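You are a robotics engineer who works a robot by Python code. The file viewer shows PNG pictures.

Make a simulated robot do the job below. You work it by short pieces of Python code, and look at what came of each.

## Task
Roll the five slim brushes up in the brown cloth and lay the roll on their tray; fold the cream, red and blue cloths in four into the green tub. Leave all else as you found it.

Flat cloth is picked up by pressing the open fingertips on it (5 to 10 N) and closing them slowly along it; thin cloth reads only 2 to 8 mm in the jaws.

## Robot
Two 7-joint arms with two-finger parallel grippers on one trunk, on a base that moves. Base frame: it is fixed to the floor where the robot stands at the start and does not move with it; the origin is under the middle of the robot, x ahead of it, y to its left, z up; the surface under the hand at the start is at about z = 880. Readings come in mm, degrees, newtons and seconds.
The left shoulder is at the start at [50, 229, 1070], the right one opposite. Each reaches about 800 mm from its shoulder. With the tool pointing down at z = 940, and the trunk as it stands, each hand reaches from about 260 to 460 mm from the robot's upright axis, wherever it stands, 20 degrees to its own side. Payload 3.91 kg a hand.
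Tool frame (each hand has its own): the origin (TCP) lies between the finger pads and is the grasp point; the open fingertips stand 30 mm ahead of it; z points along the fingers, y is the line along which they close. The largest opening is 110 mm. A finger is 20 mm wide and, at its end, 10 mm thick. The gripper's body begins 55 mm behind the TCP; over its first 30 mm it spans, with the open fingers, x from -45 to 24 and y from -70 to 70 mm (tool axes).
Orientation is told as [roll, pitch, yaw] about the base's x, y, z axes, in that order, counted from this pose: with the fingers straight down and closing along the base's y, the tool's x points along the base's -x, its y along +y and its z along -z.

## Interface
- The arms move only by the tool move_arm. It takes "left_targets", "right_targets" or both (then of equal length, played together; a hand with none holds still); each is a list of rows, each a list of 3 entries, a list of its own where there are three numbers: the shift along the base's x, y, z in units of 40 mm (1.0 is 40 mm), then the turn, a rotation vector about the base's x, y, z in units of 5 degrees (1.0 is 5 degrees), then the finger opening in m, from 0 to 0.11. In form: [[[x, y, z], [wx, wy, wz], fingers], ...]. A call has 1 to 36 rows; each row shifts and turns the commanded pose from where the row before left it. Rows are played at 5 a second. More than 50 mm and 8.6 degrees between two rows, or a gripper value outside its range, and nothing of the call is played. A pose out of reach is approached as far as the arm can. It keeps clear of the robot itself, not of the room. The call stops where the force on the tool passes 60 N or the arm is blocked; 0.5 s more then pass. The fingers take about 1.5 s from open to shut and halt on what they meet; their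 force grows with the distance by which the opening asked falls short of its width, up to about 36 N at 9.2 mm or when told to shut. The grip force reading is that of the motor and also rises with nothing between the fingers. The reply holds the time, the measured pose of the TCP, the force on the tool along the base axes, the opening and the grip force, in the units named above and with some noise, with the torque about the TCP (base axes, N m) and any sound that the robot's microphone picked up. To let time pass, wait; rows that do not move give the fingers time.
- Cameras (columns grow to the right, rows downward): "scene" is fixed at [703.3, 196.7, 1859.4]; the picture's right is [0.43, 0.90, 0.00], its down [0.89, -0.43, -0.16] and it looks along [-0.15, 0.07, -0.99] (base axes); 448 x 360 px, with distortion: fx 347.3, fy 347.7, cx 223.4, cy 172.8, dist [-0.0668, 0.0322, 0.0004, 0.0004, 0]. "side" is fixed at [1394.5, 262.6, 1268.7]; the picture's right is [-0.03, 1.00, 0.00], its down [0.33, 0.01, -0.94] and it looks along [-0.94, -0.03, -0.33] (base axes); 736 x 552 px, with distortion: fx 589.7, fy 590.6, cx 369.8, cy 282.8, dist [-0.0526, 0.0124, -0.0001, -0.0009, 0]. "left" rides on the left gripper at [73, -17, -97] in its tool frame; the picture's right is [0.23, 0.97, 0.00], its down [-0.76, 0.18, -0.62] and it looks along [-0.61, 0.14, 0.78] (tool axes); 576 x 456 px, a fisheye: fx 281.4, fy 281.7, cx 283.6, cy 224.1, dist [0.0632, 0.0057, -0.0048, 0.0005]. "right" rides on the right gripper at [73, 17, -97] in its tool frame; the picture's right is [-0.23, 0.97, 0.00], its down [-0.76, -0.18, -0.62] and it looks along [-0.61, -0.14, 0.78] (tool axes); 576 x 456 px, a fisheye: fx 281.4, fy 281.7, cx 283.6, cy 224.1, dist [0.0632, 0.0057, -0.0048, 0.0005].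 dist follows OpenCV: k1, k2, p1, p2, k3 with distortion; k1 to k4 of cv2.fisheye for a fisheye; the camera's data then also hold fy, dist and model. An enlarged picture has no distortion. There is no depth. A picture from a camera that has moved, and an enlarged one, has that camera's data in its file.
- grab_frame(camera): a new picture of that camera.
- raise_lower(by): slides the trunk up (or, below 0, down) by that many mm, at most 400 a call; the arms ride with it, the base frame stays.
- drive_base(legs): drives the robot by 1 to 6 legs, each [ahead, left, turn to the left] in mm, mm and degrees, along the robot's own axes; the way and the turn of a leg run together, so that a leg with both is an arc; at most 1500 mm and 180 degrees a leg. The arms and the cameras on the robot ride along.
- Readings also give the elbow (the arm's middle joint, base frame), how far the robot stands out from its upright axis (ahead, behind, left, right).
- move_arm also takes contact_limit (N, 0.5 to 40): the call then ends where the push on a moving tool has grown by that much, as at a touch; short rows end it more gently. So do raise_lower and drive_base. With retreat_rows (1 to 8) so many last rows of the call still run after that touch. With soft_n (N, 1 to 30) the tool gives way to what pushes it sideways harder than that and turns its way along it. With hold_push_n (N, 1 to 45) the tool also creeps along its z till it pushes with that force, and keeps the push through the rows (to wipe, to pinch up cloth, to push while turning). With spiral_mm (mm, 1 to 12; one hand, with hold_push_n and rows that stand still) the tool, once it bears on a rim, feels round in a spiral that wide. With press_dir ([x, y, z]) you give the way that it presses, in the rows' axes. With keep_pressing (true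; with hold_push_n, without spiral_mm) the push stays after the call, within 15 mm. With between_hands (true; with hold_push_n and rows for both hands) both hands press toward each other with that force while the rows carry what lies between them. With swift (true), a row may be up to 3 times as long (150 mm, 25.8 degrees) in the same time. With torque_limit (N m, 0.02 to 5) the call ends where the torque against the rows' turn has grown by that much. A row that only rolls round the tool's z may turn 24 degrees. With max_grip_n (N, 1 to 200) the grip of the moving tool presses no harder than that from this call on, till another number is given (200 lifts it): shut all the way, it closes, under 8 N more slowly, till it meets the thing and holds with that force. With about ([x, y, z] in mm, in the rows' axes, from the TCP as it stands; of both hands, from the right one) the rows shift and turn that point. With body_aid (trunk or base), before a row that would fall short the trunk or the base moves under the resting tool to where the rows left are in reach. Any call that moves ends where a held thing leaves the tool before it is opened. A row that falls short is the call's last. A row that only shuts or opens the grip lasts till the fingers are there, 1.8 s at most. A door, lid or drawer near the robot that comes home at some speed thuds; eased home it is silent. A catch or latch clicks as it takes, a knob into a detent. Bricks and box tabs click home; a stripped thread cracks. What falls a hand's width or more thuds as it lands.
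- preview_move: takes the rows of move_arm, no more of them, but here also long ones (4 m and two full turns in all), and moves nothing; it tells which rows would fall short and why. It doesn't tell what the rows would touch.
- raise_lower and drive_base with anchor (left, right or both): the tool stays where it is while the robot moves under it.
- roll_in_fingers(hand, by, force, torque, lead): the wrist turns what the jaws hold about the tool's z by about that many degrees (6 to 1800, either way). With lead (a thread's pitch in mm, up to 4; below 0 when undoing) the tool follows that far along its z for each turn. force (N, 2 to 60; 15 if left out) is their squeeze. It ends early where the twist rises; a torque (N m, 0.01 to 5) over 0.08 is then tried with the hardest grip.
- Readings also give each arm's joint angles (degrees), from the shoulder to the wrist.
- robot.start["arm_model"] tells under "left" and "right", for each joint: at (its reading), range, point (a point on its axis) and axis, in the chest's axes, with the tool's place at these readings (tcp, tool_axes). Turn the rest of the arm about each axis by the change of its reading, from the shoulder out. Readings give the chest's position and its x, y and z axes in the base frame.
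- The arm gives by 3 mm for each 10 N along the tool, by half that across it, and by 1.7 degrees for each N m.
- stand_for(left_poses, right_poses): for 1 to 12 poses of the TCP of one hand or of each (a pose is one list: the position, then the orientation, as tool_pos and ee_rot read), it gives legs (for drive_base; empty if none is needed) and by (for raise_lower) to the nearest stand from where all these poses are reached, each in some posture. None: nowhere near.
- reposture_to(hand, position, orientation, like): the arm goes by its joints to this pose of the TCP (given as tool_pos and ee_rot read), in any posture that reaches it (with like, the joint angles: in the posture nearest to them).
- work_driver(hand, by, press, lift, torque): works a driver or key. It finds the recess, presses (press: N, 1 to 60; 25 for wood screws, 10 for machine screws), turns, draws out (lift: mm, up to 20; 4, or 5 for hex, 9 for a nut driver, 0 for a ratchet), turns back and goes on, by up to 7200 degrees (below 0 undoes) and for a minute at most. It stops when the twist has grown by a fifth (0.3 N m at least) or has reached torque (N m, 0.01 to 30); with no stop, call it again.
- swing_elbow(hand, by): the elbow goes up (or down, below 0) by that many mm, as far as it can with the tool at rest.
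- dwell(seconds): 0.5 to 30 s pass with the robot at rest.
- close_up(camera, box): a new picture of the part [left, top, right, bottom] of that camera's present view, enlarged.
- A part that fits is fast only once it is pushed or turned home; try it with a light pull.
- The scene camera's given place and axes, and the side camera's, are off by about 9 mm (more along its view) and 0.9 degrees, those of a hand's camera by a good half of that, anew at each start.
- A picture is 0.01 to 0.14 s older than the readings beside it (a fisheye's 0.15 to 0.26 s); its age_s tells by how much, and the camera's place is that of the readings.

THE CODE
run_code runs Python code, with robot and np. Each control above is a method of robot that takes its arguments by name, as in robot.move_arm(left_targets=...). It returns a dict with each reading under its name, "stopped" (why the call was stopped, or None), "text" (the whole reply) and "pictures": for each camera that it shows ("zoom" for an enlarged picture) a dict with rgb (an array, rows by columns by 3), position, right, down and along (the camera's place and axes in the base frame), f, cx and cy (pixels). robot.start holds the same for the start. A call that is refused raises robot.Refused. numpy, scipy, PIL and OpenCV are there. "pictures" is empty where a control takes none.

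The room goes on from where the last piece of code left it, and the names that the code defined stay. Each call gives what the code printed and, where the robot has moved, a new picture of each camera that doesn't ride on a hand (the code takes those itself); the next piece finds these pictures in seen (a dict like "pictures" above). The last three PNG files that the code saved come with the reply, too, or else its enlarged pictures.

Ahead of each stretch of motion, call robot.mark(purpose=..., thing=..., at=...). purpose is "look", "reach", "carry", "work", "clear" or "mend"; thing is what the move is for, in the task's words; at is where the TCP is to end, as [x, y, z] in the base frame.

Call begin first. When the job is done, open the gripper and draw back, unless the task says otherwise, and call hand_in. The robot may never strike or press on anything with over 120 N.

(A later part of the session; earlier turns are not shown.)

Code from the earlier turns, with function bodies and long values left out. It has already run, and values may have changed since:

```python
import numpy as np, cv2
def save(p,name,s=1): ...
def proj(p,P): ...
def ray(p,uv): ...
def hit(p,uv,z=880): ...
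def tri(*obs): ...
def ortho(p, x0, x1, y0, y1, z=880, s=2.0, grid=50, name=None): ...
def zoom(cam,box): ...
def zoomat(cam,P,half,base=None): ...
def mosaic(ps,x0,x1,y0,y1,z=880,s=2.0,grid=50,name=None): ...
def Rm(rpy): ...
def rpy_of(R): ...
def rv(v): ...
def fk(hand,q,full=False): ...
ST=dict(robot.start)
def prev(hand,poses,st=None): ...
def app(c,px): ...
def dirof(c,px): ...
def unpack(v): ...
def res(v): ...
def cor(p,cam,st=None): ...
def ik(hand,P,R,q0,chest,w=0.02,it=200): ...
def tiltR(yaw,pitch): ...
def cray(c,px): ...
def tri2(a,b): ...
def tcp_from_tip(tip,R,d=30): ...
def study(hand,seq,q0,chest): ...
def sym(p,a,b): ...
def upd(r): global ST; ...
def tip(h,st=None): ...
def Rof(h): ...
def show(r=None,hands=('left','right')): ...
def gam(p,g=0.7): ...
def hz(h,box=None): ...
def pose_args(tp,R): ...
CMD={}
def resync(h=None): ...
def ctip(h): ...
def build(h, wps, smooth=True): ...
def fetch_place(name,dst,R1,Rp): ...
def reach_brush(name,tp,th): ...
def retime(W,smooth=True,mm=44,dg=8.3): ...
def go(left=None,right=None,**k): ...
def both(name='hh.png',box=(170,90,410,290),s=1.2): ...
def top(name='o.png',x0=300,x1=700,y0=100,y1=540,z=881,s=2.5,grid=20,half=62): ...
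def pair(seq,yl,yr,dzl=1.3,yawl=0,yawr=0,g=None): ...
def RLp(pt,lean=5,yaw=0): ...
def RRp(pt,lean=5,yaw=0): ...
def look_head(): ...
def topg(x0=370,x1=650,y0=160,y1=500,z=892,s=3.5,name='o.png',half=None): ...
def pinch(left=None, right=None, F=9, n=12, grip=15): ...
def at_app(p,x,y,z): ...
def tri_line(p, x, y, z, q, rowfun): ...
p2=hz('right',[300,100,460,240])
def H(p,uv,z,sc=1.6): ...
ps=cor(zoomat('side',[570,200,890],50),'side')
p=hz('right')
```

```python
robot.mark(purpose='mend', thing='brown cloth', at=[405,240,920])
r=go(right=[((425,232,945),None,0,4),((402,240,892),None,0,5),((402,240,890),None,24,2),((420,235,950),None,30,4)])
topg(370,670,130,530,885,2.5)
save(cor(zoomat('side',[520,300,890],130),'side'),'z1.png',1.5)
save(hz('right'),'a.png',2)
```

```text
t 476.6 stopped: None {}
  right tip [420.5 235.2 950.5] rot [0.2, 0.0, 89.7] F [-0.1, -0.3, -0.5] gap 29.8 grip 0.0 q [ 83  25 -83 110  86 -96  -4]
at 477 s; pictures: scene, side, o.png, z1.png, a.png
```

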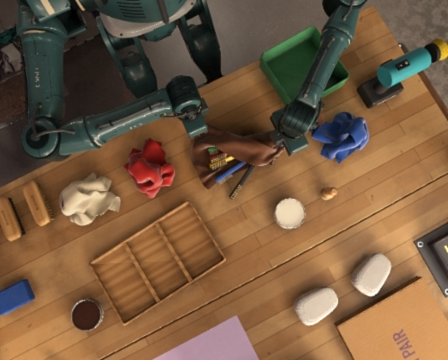

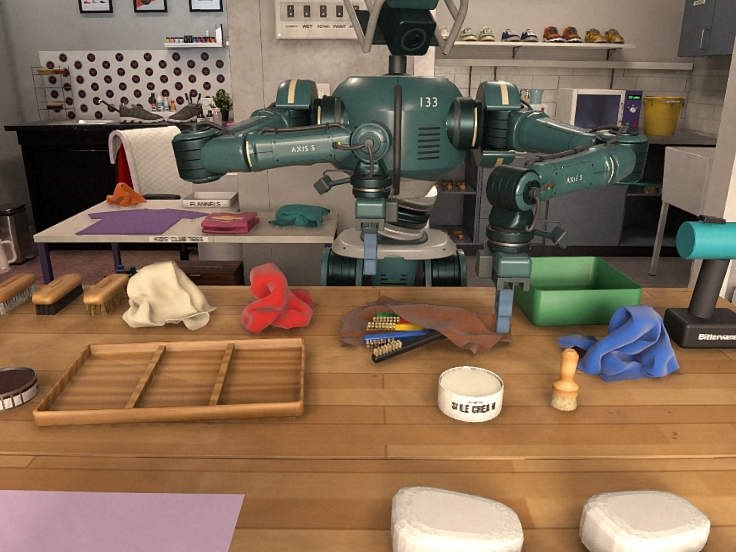

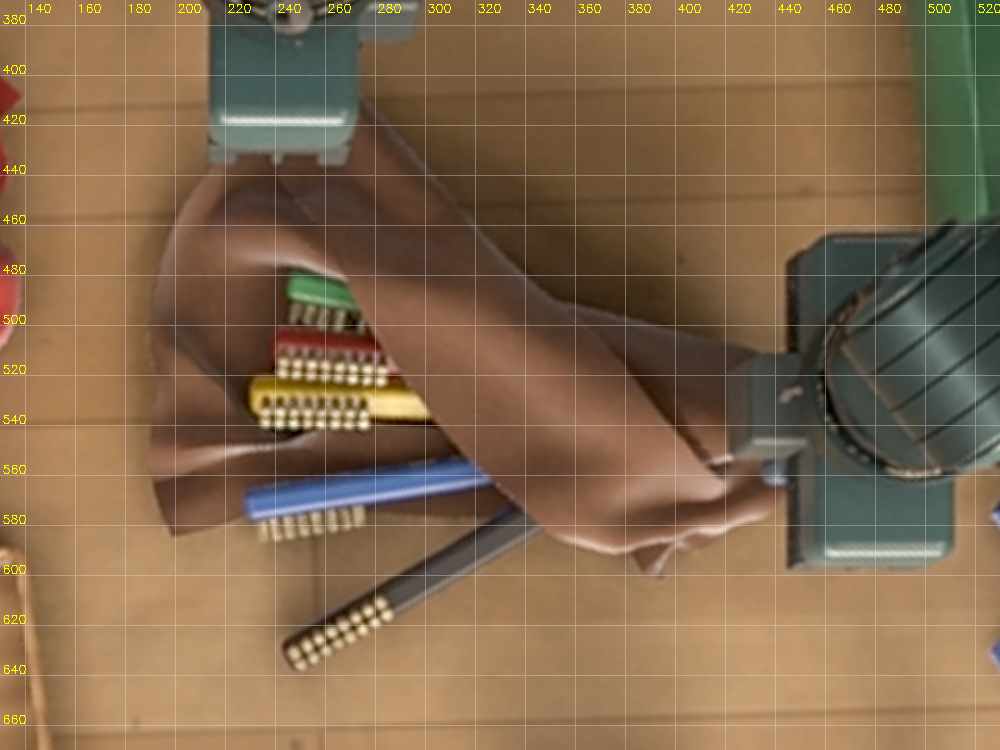

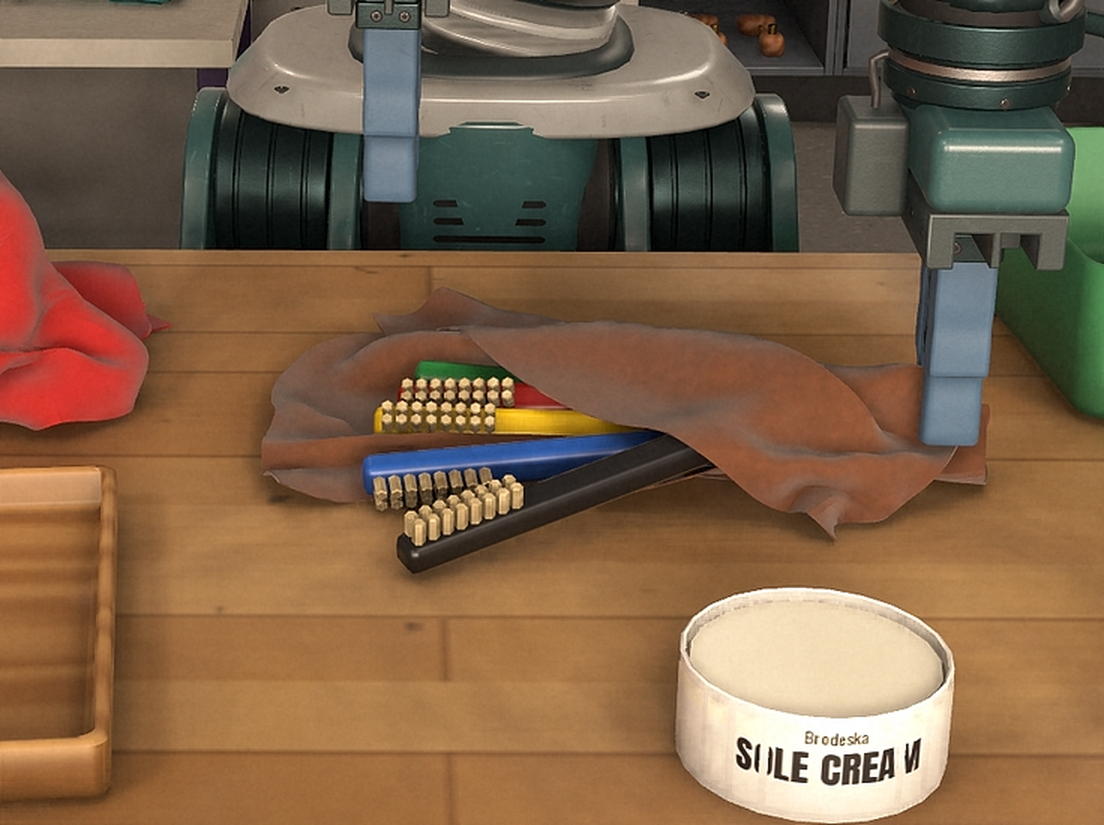

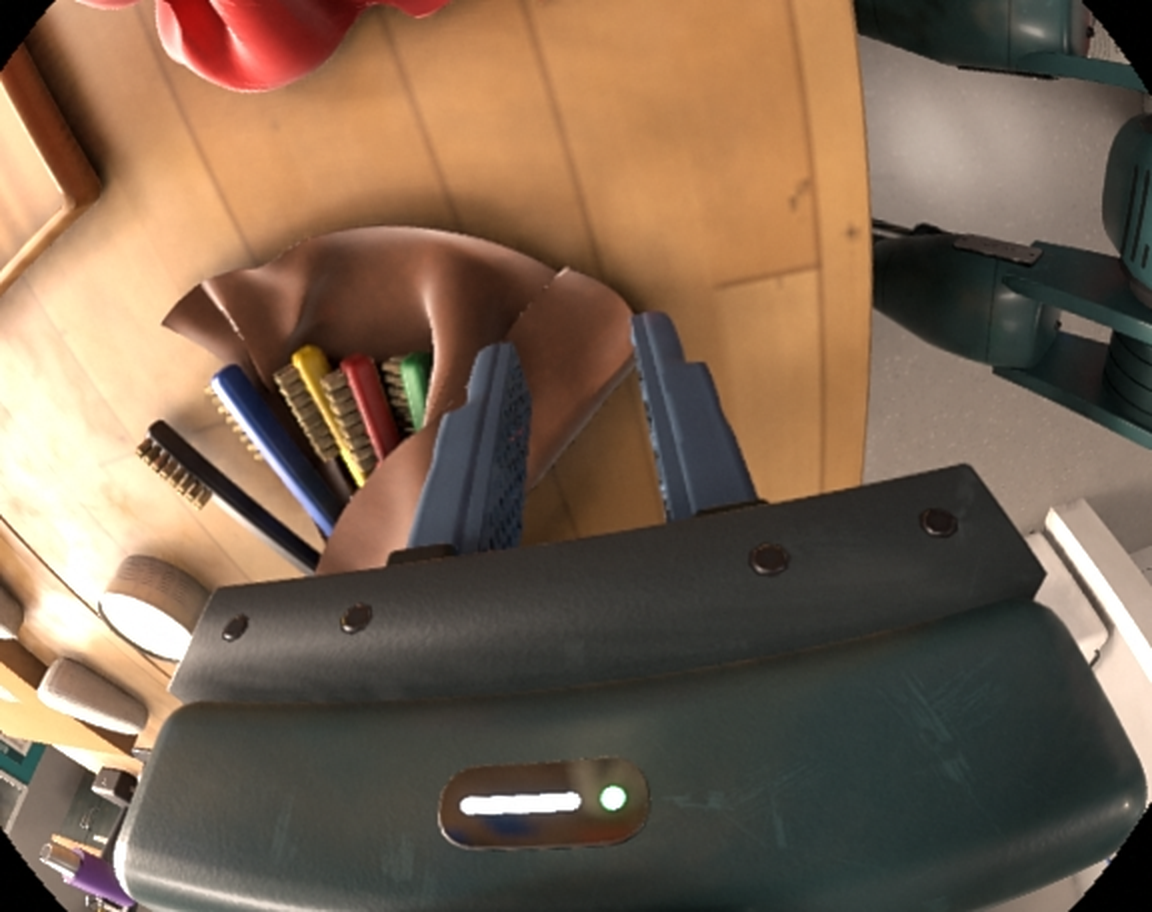

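```python
robot.mark(purpose='reach', thing='slim brushes', at=[600,262,945])
r=go(right=[((520,250,955),RRp(0,0,6),60,5),((600,264,918),RRp(0,0,14),76,6)])
p=hz('right'); save(p,'a.png',2)
mosaic([hz('right',[150,100,450,330])],480,670,180,340,888,5,10,'m.png')
save(cor(zoomat('side',[570,270,890],80),'side'),'z1.png',1.5)
```

```text
t 479.2 stopped: None {}
  right tip [599.7 263.6 917.9] rot [0.3, 0.3, 103.6] F [-0.1, -0.3, -0.4] gap 76.3 grip 0.1 q [ 84   5 -85  56  82 -91 -52]
at 479 s; pictures: scene, side, a.png, m.png, z1.png
```

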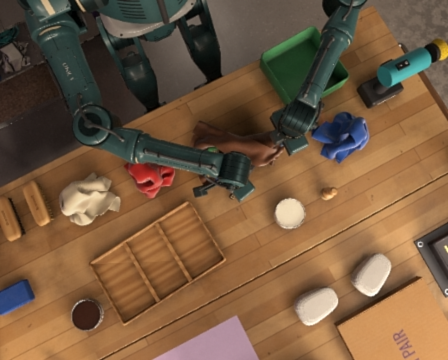

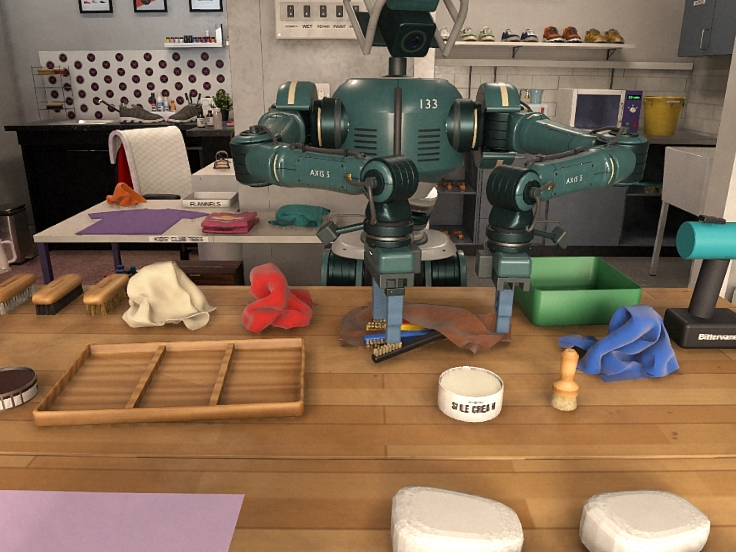

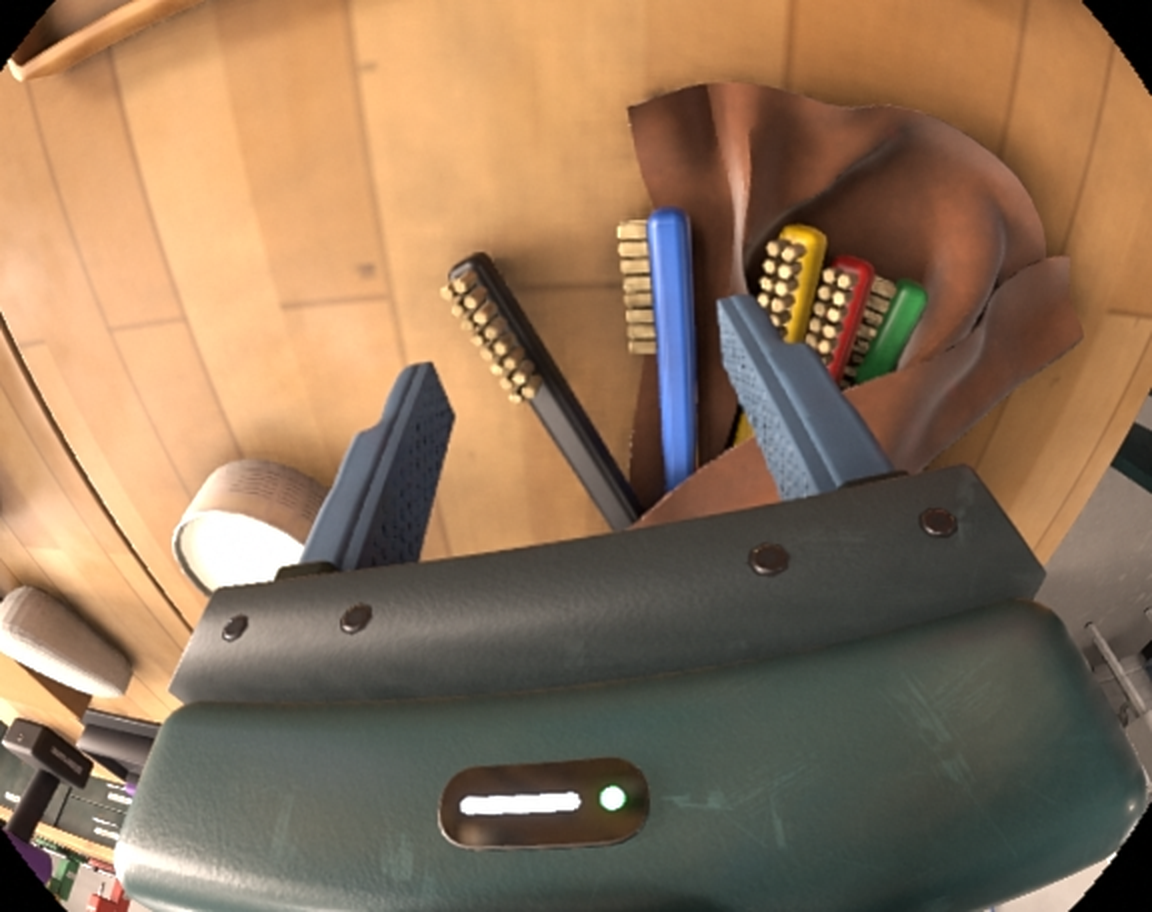

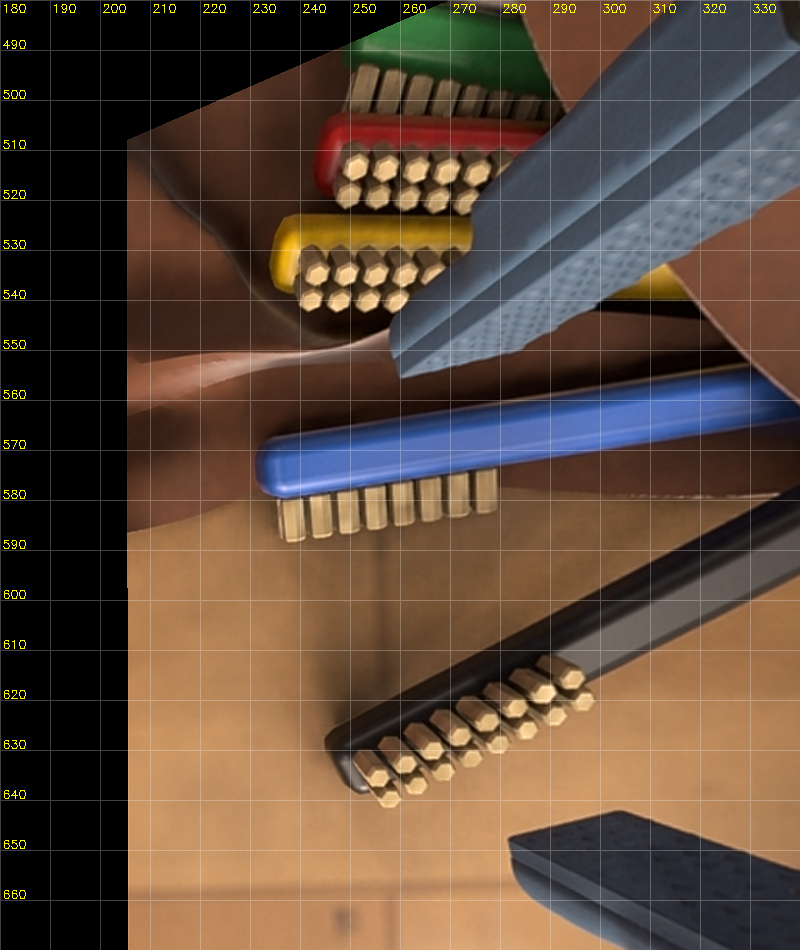

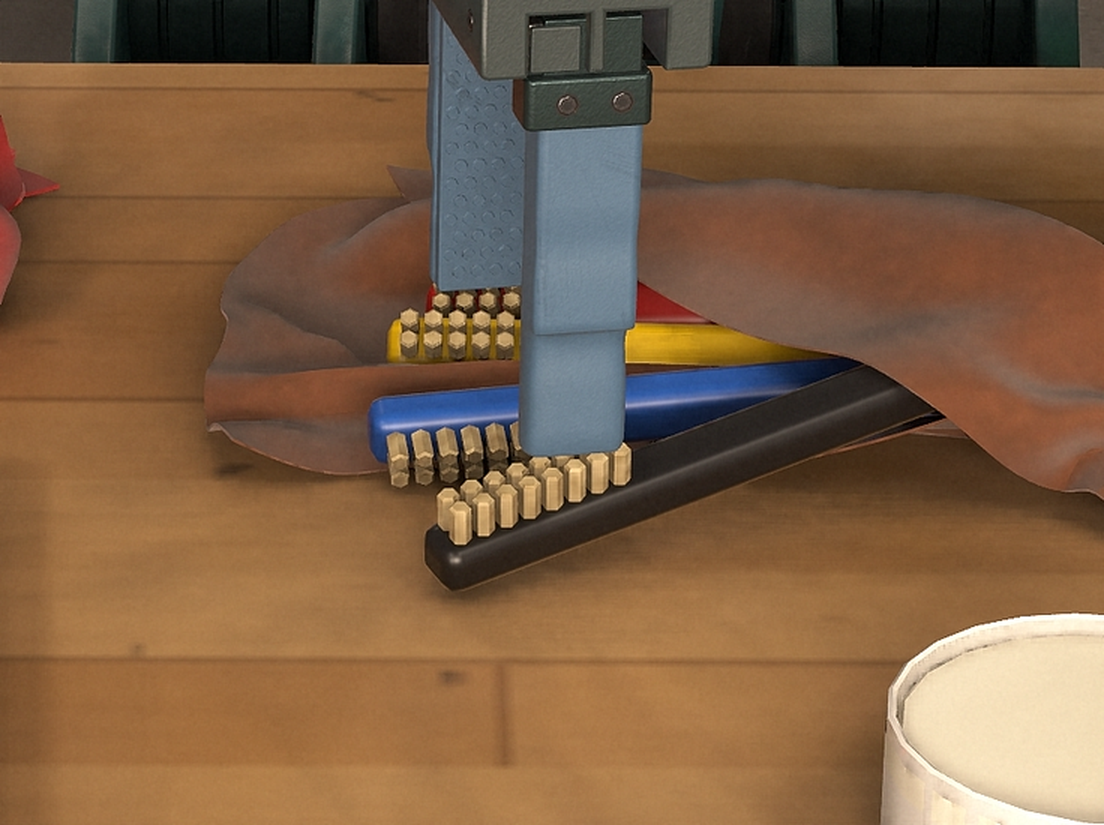

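```python
robot.mark(purpose='reach', thing='slim brushes', at=[579,261,914])
r=go(right=[((598,265,896),RRp(0,0,12),76,3)])
r=go(right=[((598,265,883.5),RRp(0,0,12),76,3)],contact_limit=3)
resync('right'); CMD['right'][2]=76
z=tip('right')[2]
r=go(right=[((580.5,261,z),None,40,8)],smooth=False)
r=go(right=[((579,260.5,z),None,0,1)],max_grip_n=6)
save(hz('right',[150,80,450,300]),'a.png',1.6)
save(cor(zoomat('side',[570,270,890],80),'side'),'z1.png',1.5)
```

```text
t 480.2 stopped: None {}
  right tip [598.  264.6 896.4] rot [0.3, 0.3, 101.9] F [-0.1, -0.1, -0.2] gap 76.3 grip 0.0 q [ 82   5 -87  56  82 -88 -51]
t 481.3 stopped: None {}
  right tip [598.2 265.6 883.5] rot [0.3, 0.3, 101.9] F [0.0, -0.2, -0.2] gap 76.3 grip 0.1 q [ 81   4 -87  55  82 -87 -51]
t 483.3 stopped: None {}
  right tip [581.2 260.9 883.8] rot [0.3, 0.2, 101.8] F [0.1, 0.1, -0.4] gap 39.8 grip 0.0 q [ 81   8 -87  63  81 -88 -47]
t 484.5 stopped: None {}
  right tip [579.3 259.8 883.5] rot [0.4, 0.2, 101.7] F [0.0, 0.0, 0.1] gap 24.0 grip 0.2 q [ 81   8 -87  64  81 -88 -46]
at 485 s; pictures: scene, side, a.png, z1.png
```

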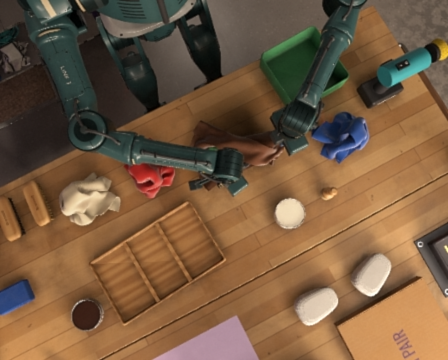

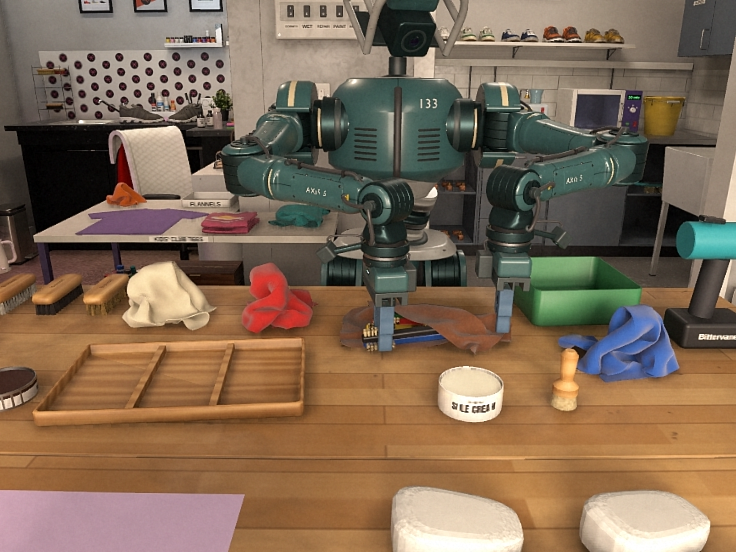

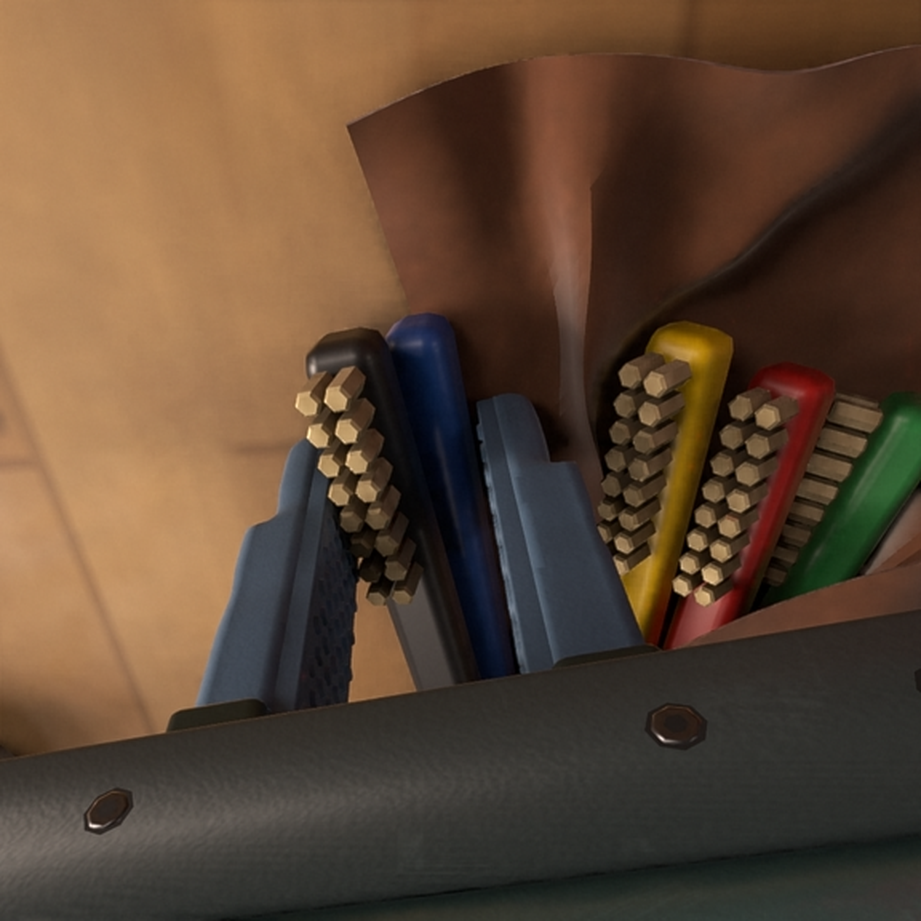

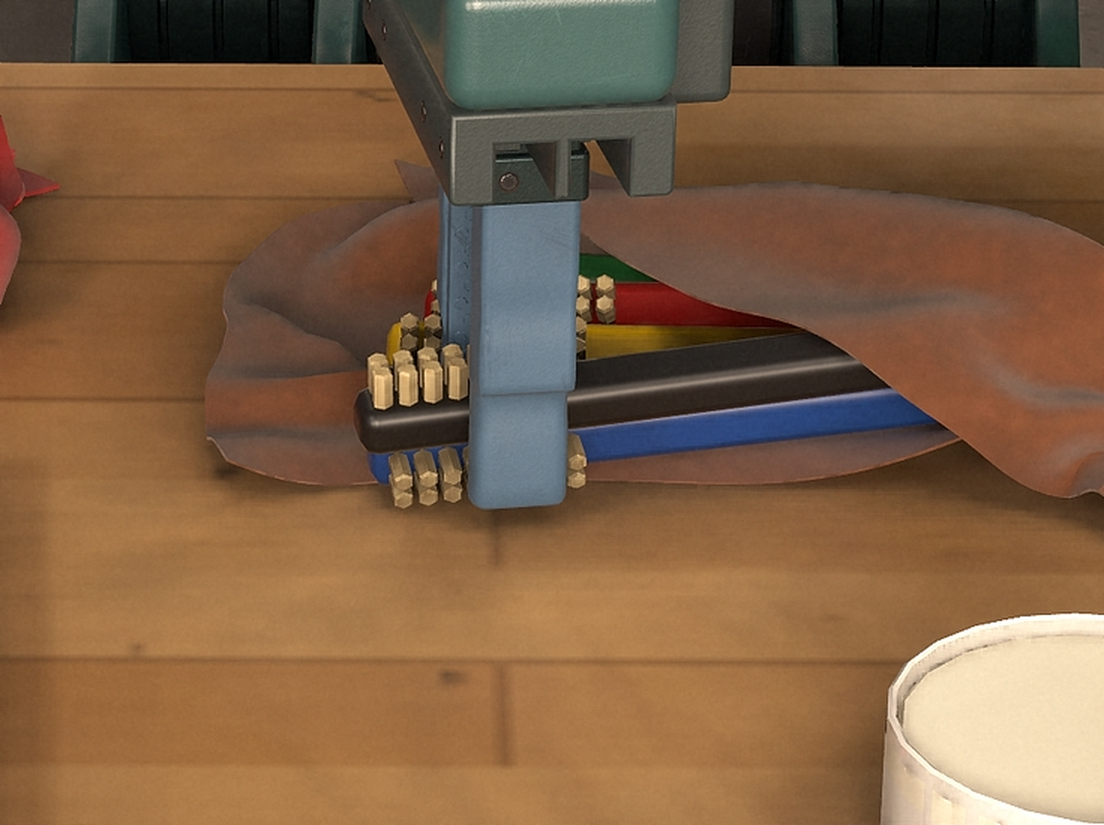

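```python
r=robot.dwell(seconds=0.5); upd(r); print(ST['right_finger_gap'],ST['right_grip_force'] if 'right_grip_force' in ST else [k for k in ST if 'grip' in k])
robot.mark(purpose='carry', thing='slim brushes', at=[515,258,936])
r=go(right=[((574,260,912),RRp(-3,0,10),0,4)])
save(hz('right',[150,80,450,300]),'a.png',1.6)
save(cor(zoomat('side',[560,270,890],80),'side'),'z1.png',1.5)
```

```text
23.1 []
t 486.4 stopped: None {}
  right tip [574.3 259.6 912.7] rot [-2.7, -0.1, 100.0] F [0.0, -0.1, -0.4] gap 21.9 grip 4.0 q [ 83  11 -86  71  80 -89 -41]
at 486 s; pictures: scene, side, a.png, z1.png
```

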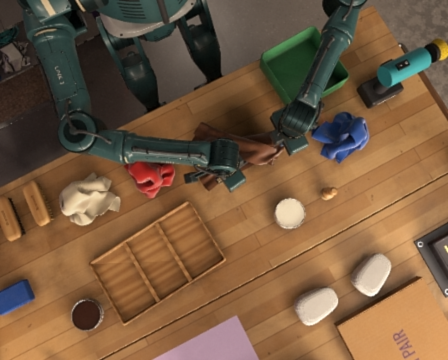

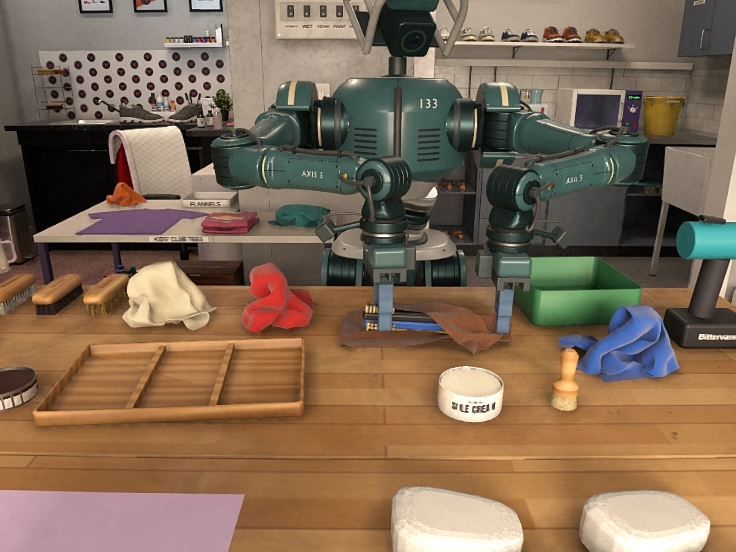

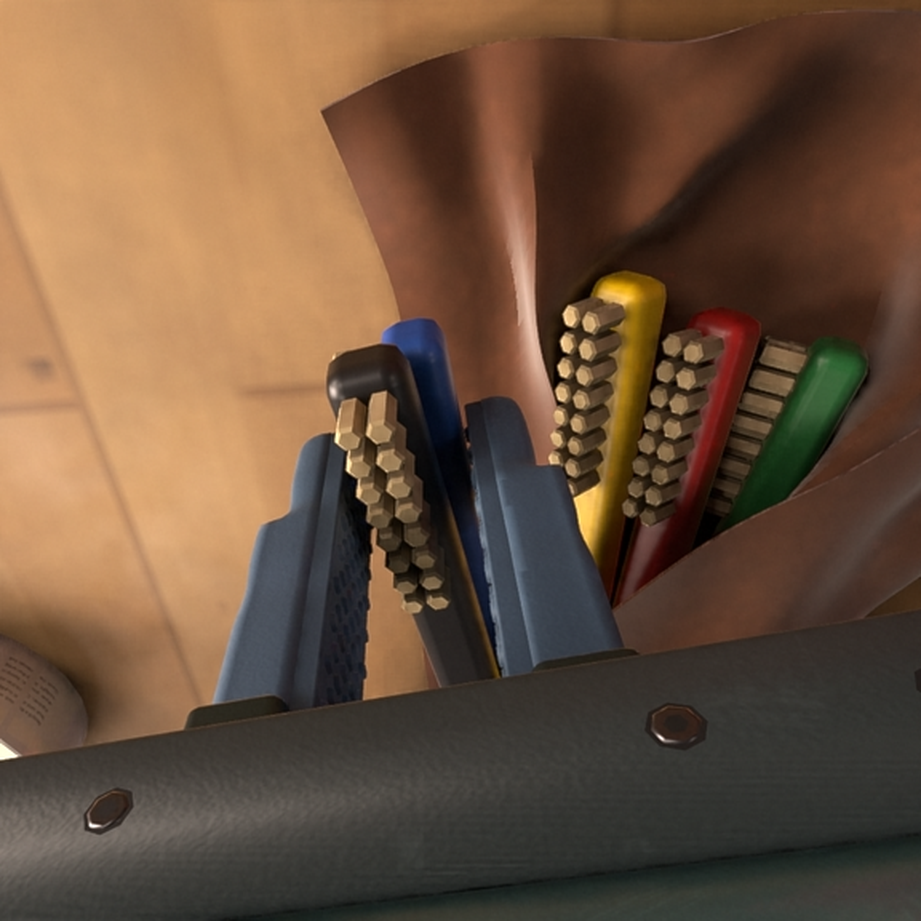

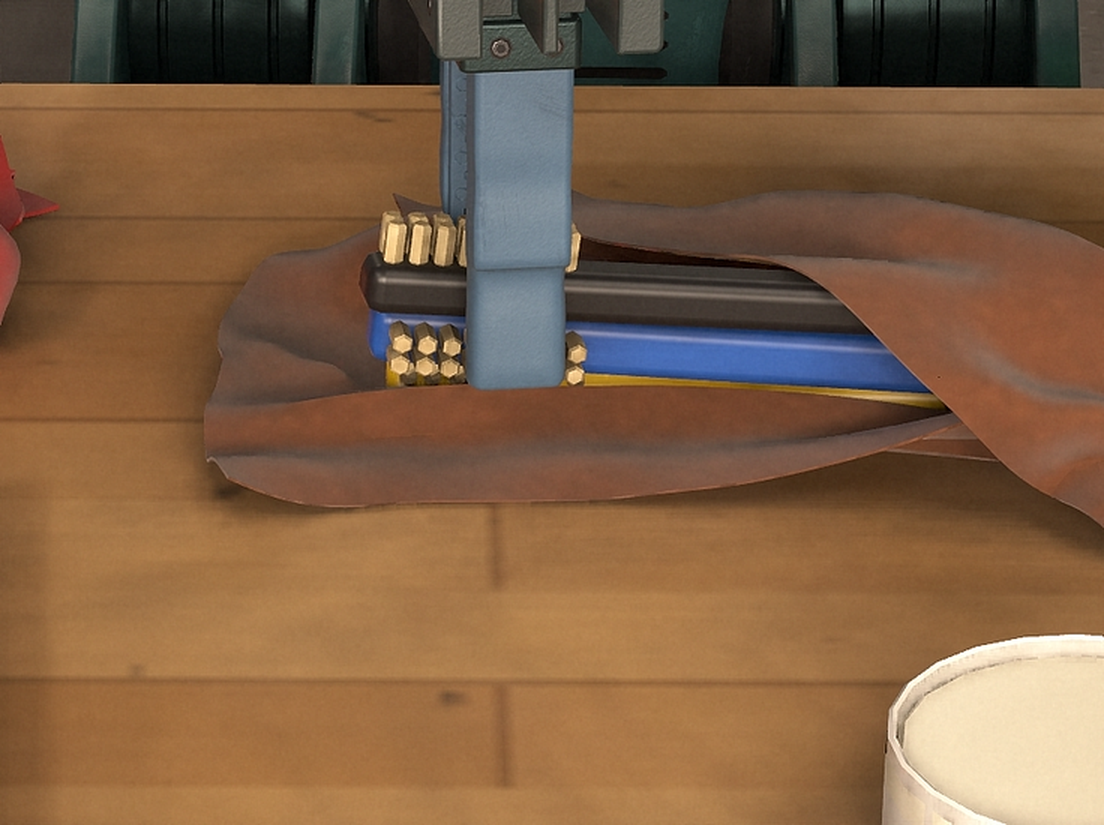

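```python
r=go(right=[((521,258,914),RRp(-16,0,-5),0,6)])
r=go(right=[((520,258,906),RRp(-16,0,-5),0,3)],contact_limit=1.5)
resync('right'); CMD['right'][2]=0
save(hz('right',[150,80,450,300]),'a.png',1.6)
save(cor(zoomat('side',[520,270,900],80),'side'),'z1.png',1.5)
```

```text
t 488.3 stopped: None {}
  right tip [521.5 257.4 914.6] rot [-15.7, -0.3, 85.3] F [0.5, -0.4, -0.3] gap 21.8 grip 6.5 q [ 84  19 -90  98  68 -87  -5]
t 489.6 stopped: stopped in row 3 (right hand): the force on the tool changed by as much as was asked; the commanded pose now lies on the row's line, as far along as the tool got {}
  right tip [520.2 257.7 909.9] rot [-15.8, 0.0, 85.2] F [0.4, -0.3, -0.7] gap 21.8 grip 6.5 q [ 83  18 -90  98  67 -87  -5]
at 490 s; pictures: scene, side, a.png, z1.png
```

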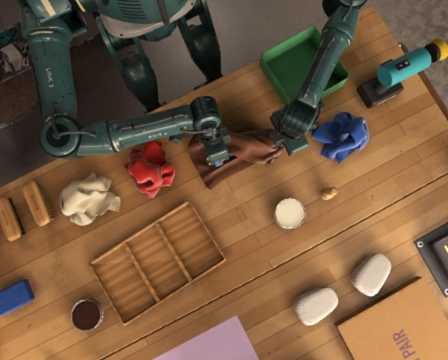

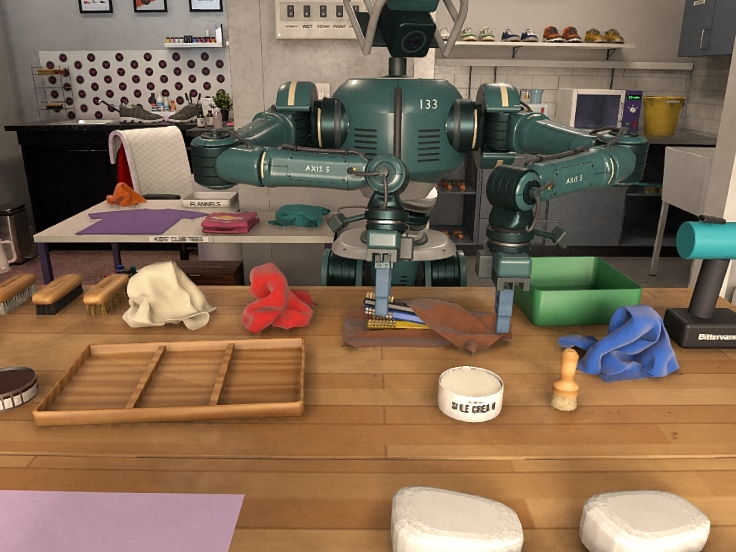

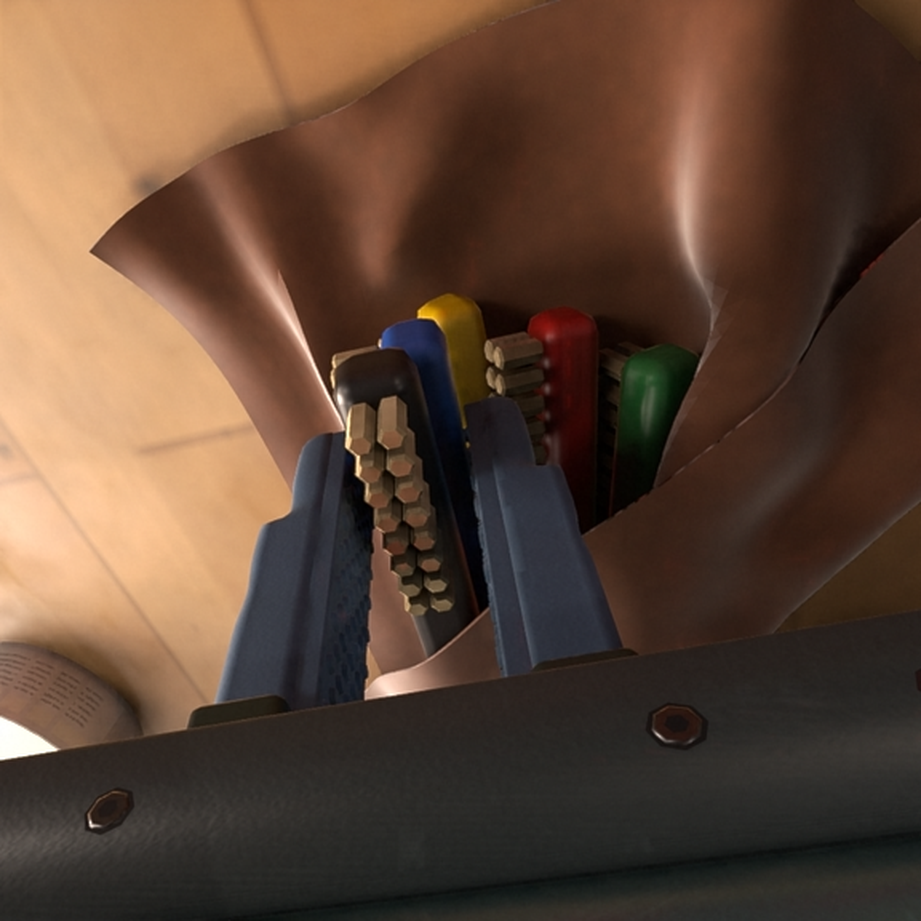

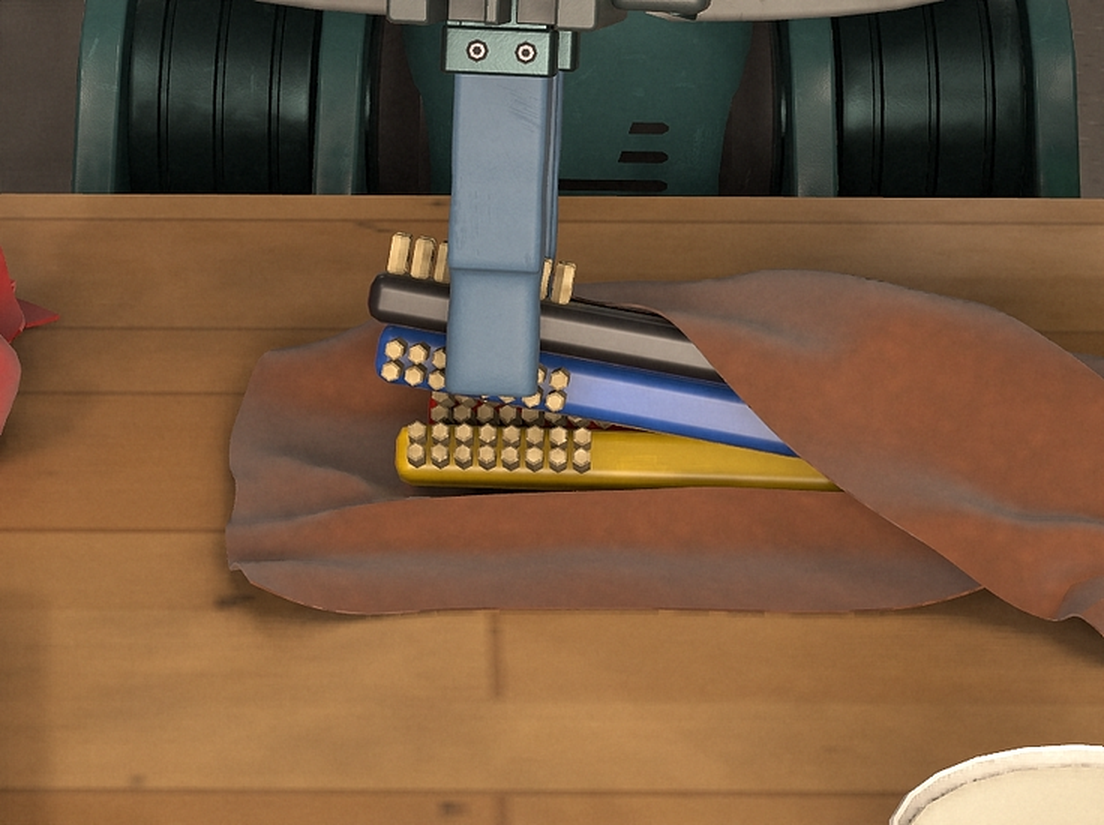

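```python
CMD['right'][2]=22
r=go(right=[((509,258,908),None,42,6)],smooth=False,max_grip_n=200)
robot.mark(purpose='clear', thing='slim brushes', at=[540,215,980])
r=go(right=[((500,250,945),None,44,4),((545,205,945),RRp(0,0,0),44,5)])
topg(370,670,130,530,888,2.5)
save(hz('right',[150,80,450,300]),'a.png',1.6)
save(cor(zoomat('side',[520,270,900],100),'side'),'z1.png',1.5)
```

```text
t 494.8 stopped: None {}
  right tip [508.9 257.7 908. ] rot [-16.0, -0.1, 85.3] F [0.4, -0.2, -0.4] gap 41.8 grip 0.1 q [ 83  19 -90 100  67 -87  -3]
t 497.1 stopped: None {}
  right tip [544.7 204.2 945. ] rot [0.1, -0.4, 89.8] F [0.2, -0.1, -0.2] gap 44.9 grip 0.1 q [ 85  22 -83  83  85 -94 -29]
at 497 s; pictures: scene, side, o.png, a.png, z1.png
```

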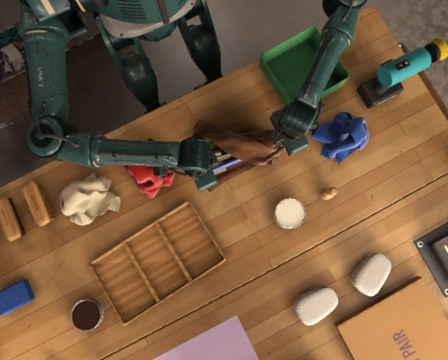

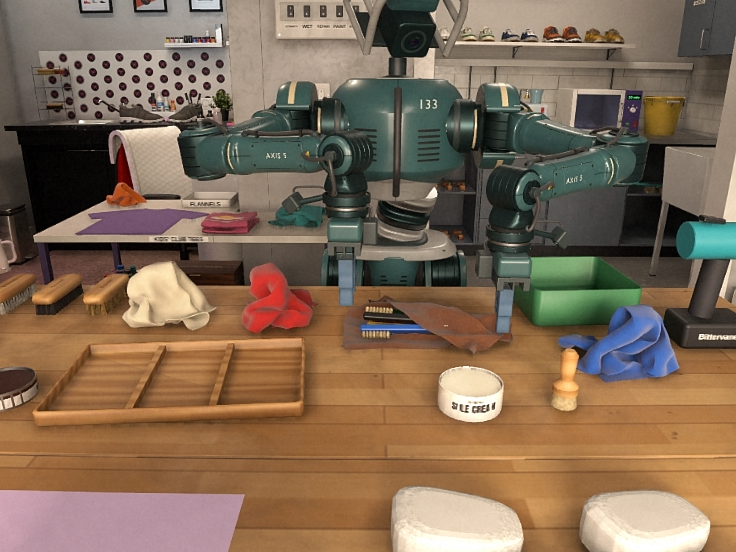

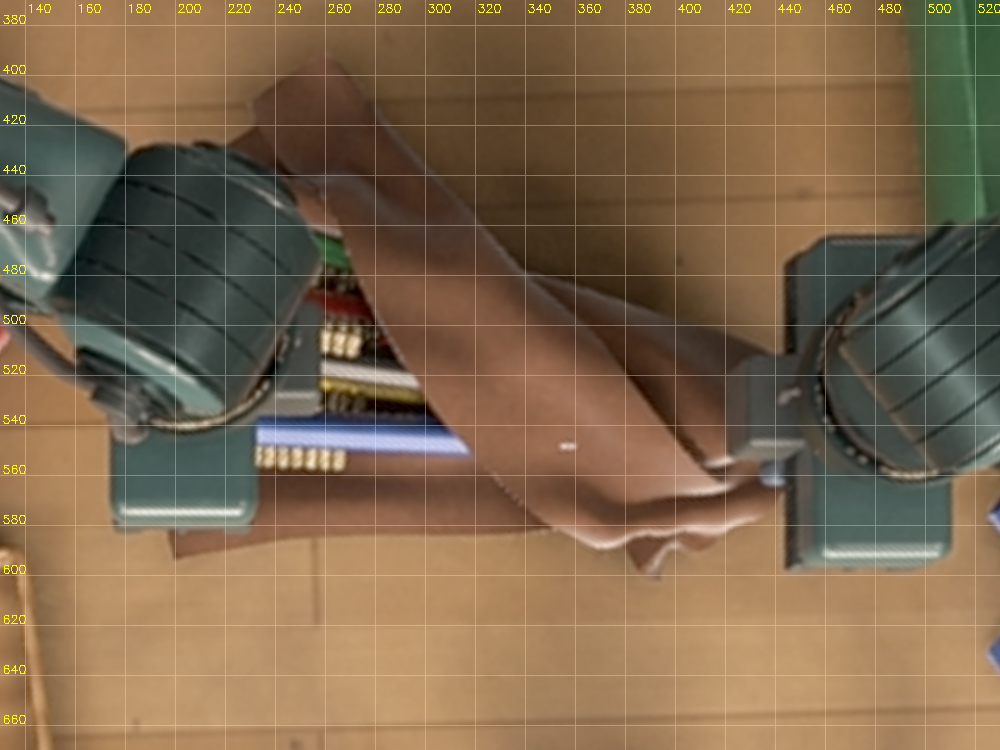

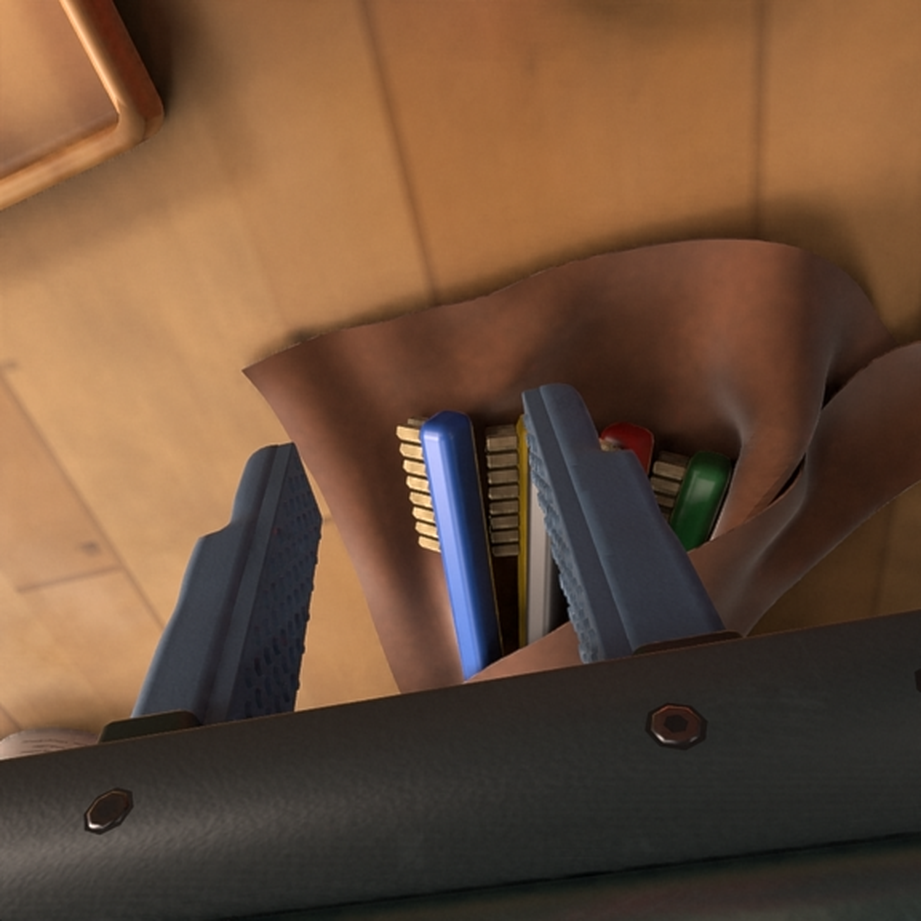

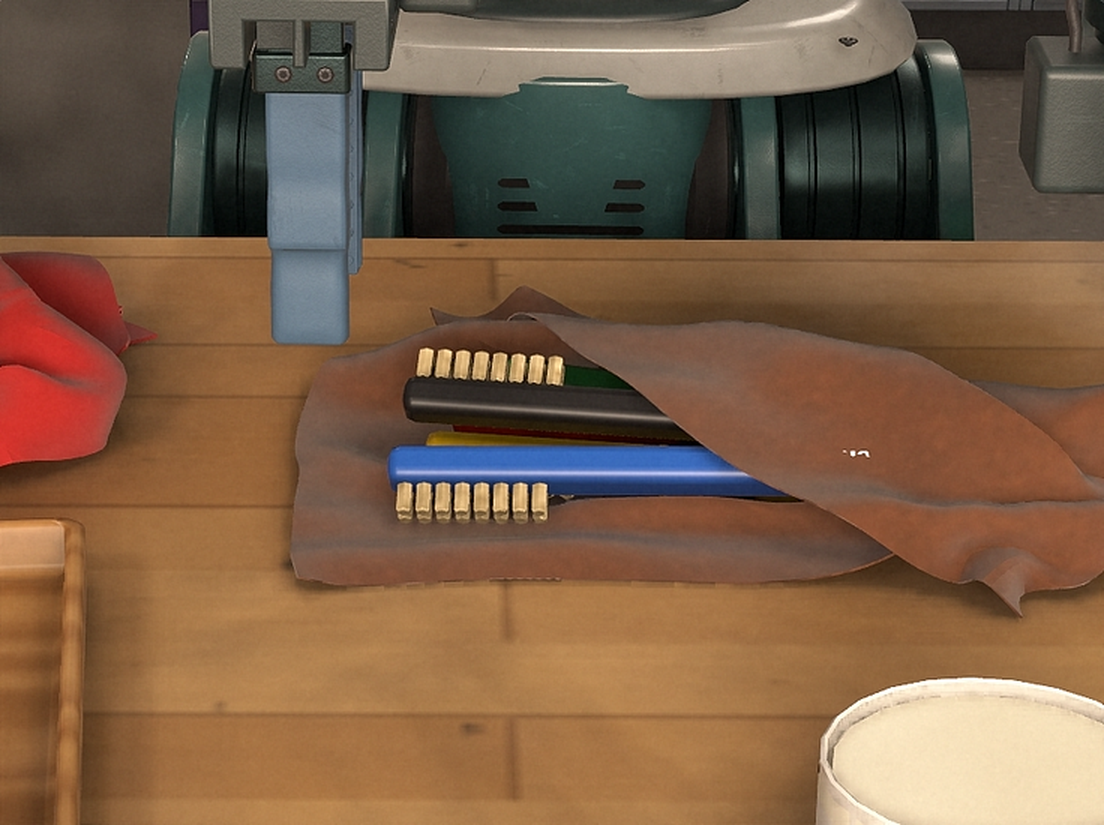

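```python
robot.mark(purpose='reach', thing='brown cloth', at=[577,230,912])
r=go(right=[((578,228,915),tiltR(0,5),46,12)])
p=hz('right',[150,60,450,300]); save(p,'a.png',1.6)
mosaic([p],500,640,170,300,881,6,10,'m.png')
```

```text
t 500.5 stopped: None {}
  right tip [577.9 227.5 914.7] rot [-0.2, 4.9, -0.4] F [0.1, -0.1, -0.2] gap 44.9 grip 0.0 q [ 82  12 -82  63  84 -95  52]
at 501 s; pictures: scene, side, a.png, m.png
```

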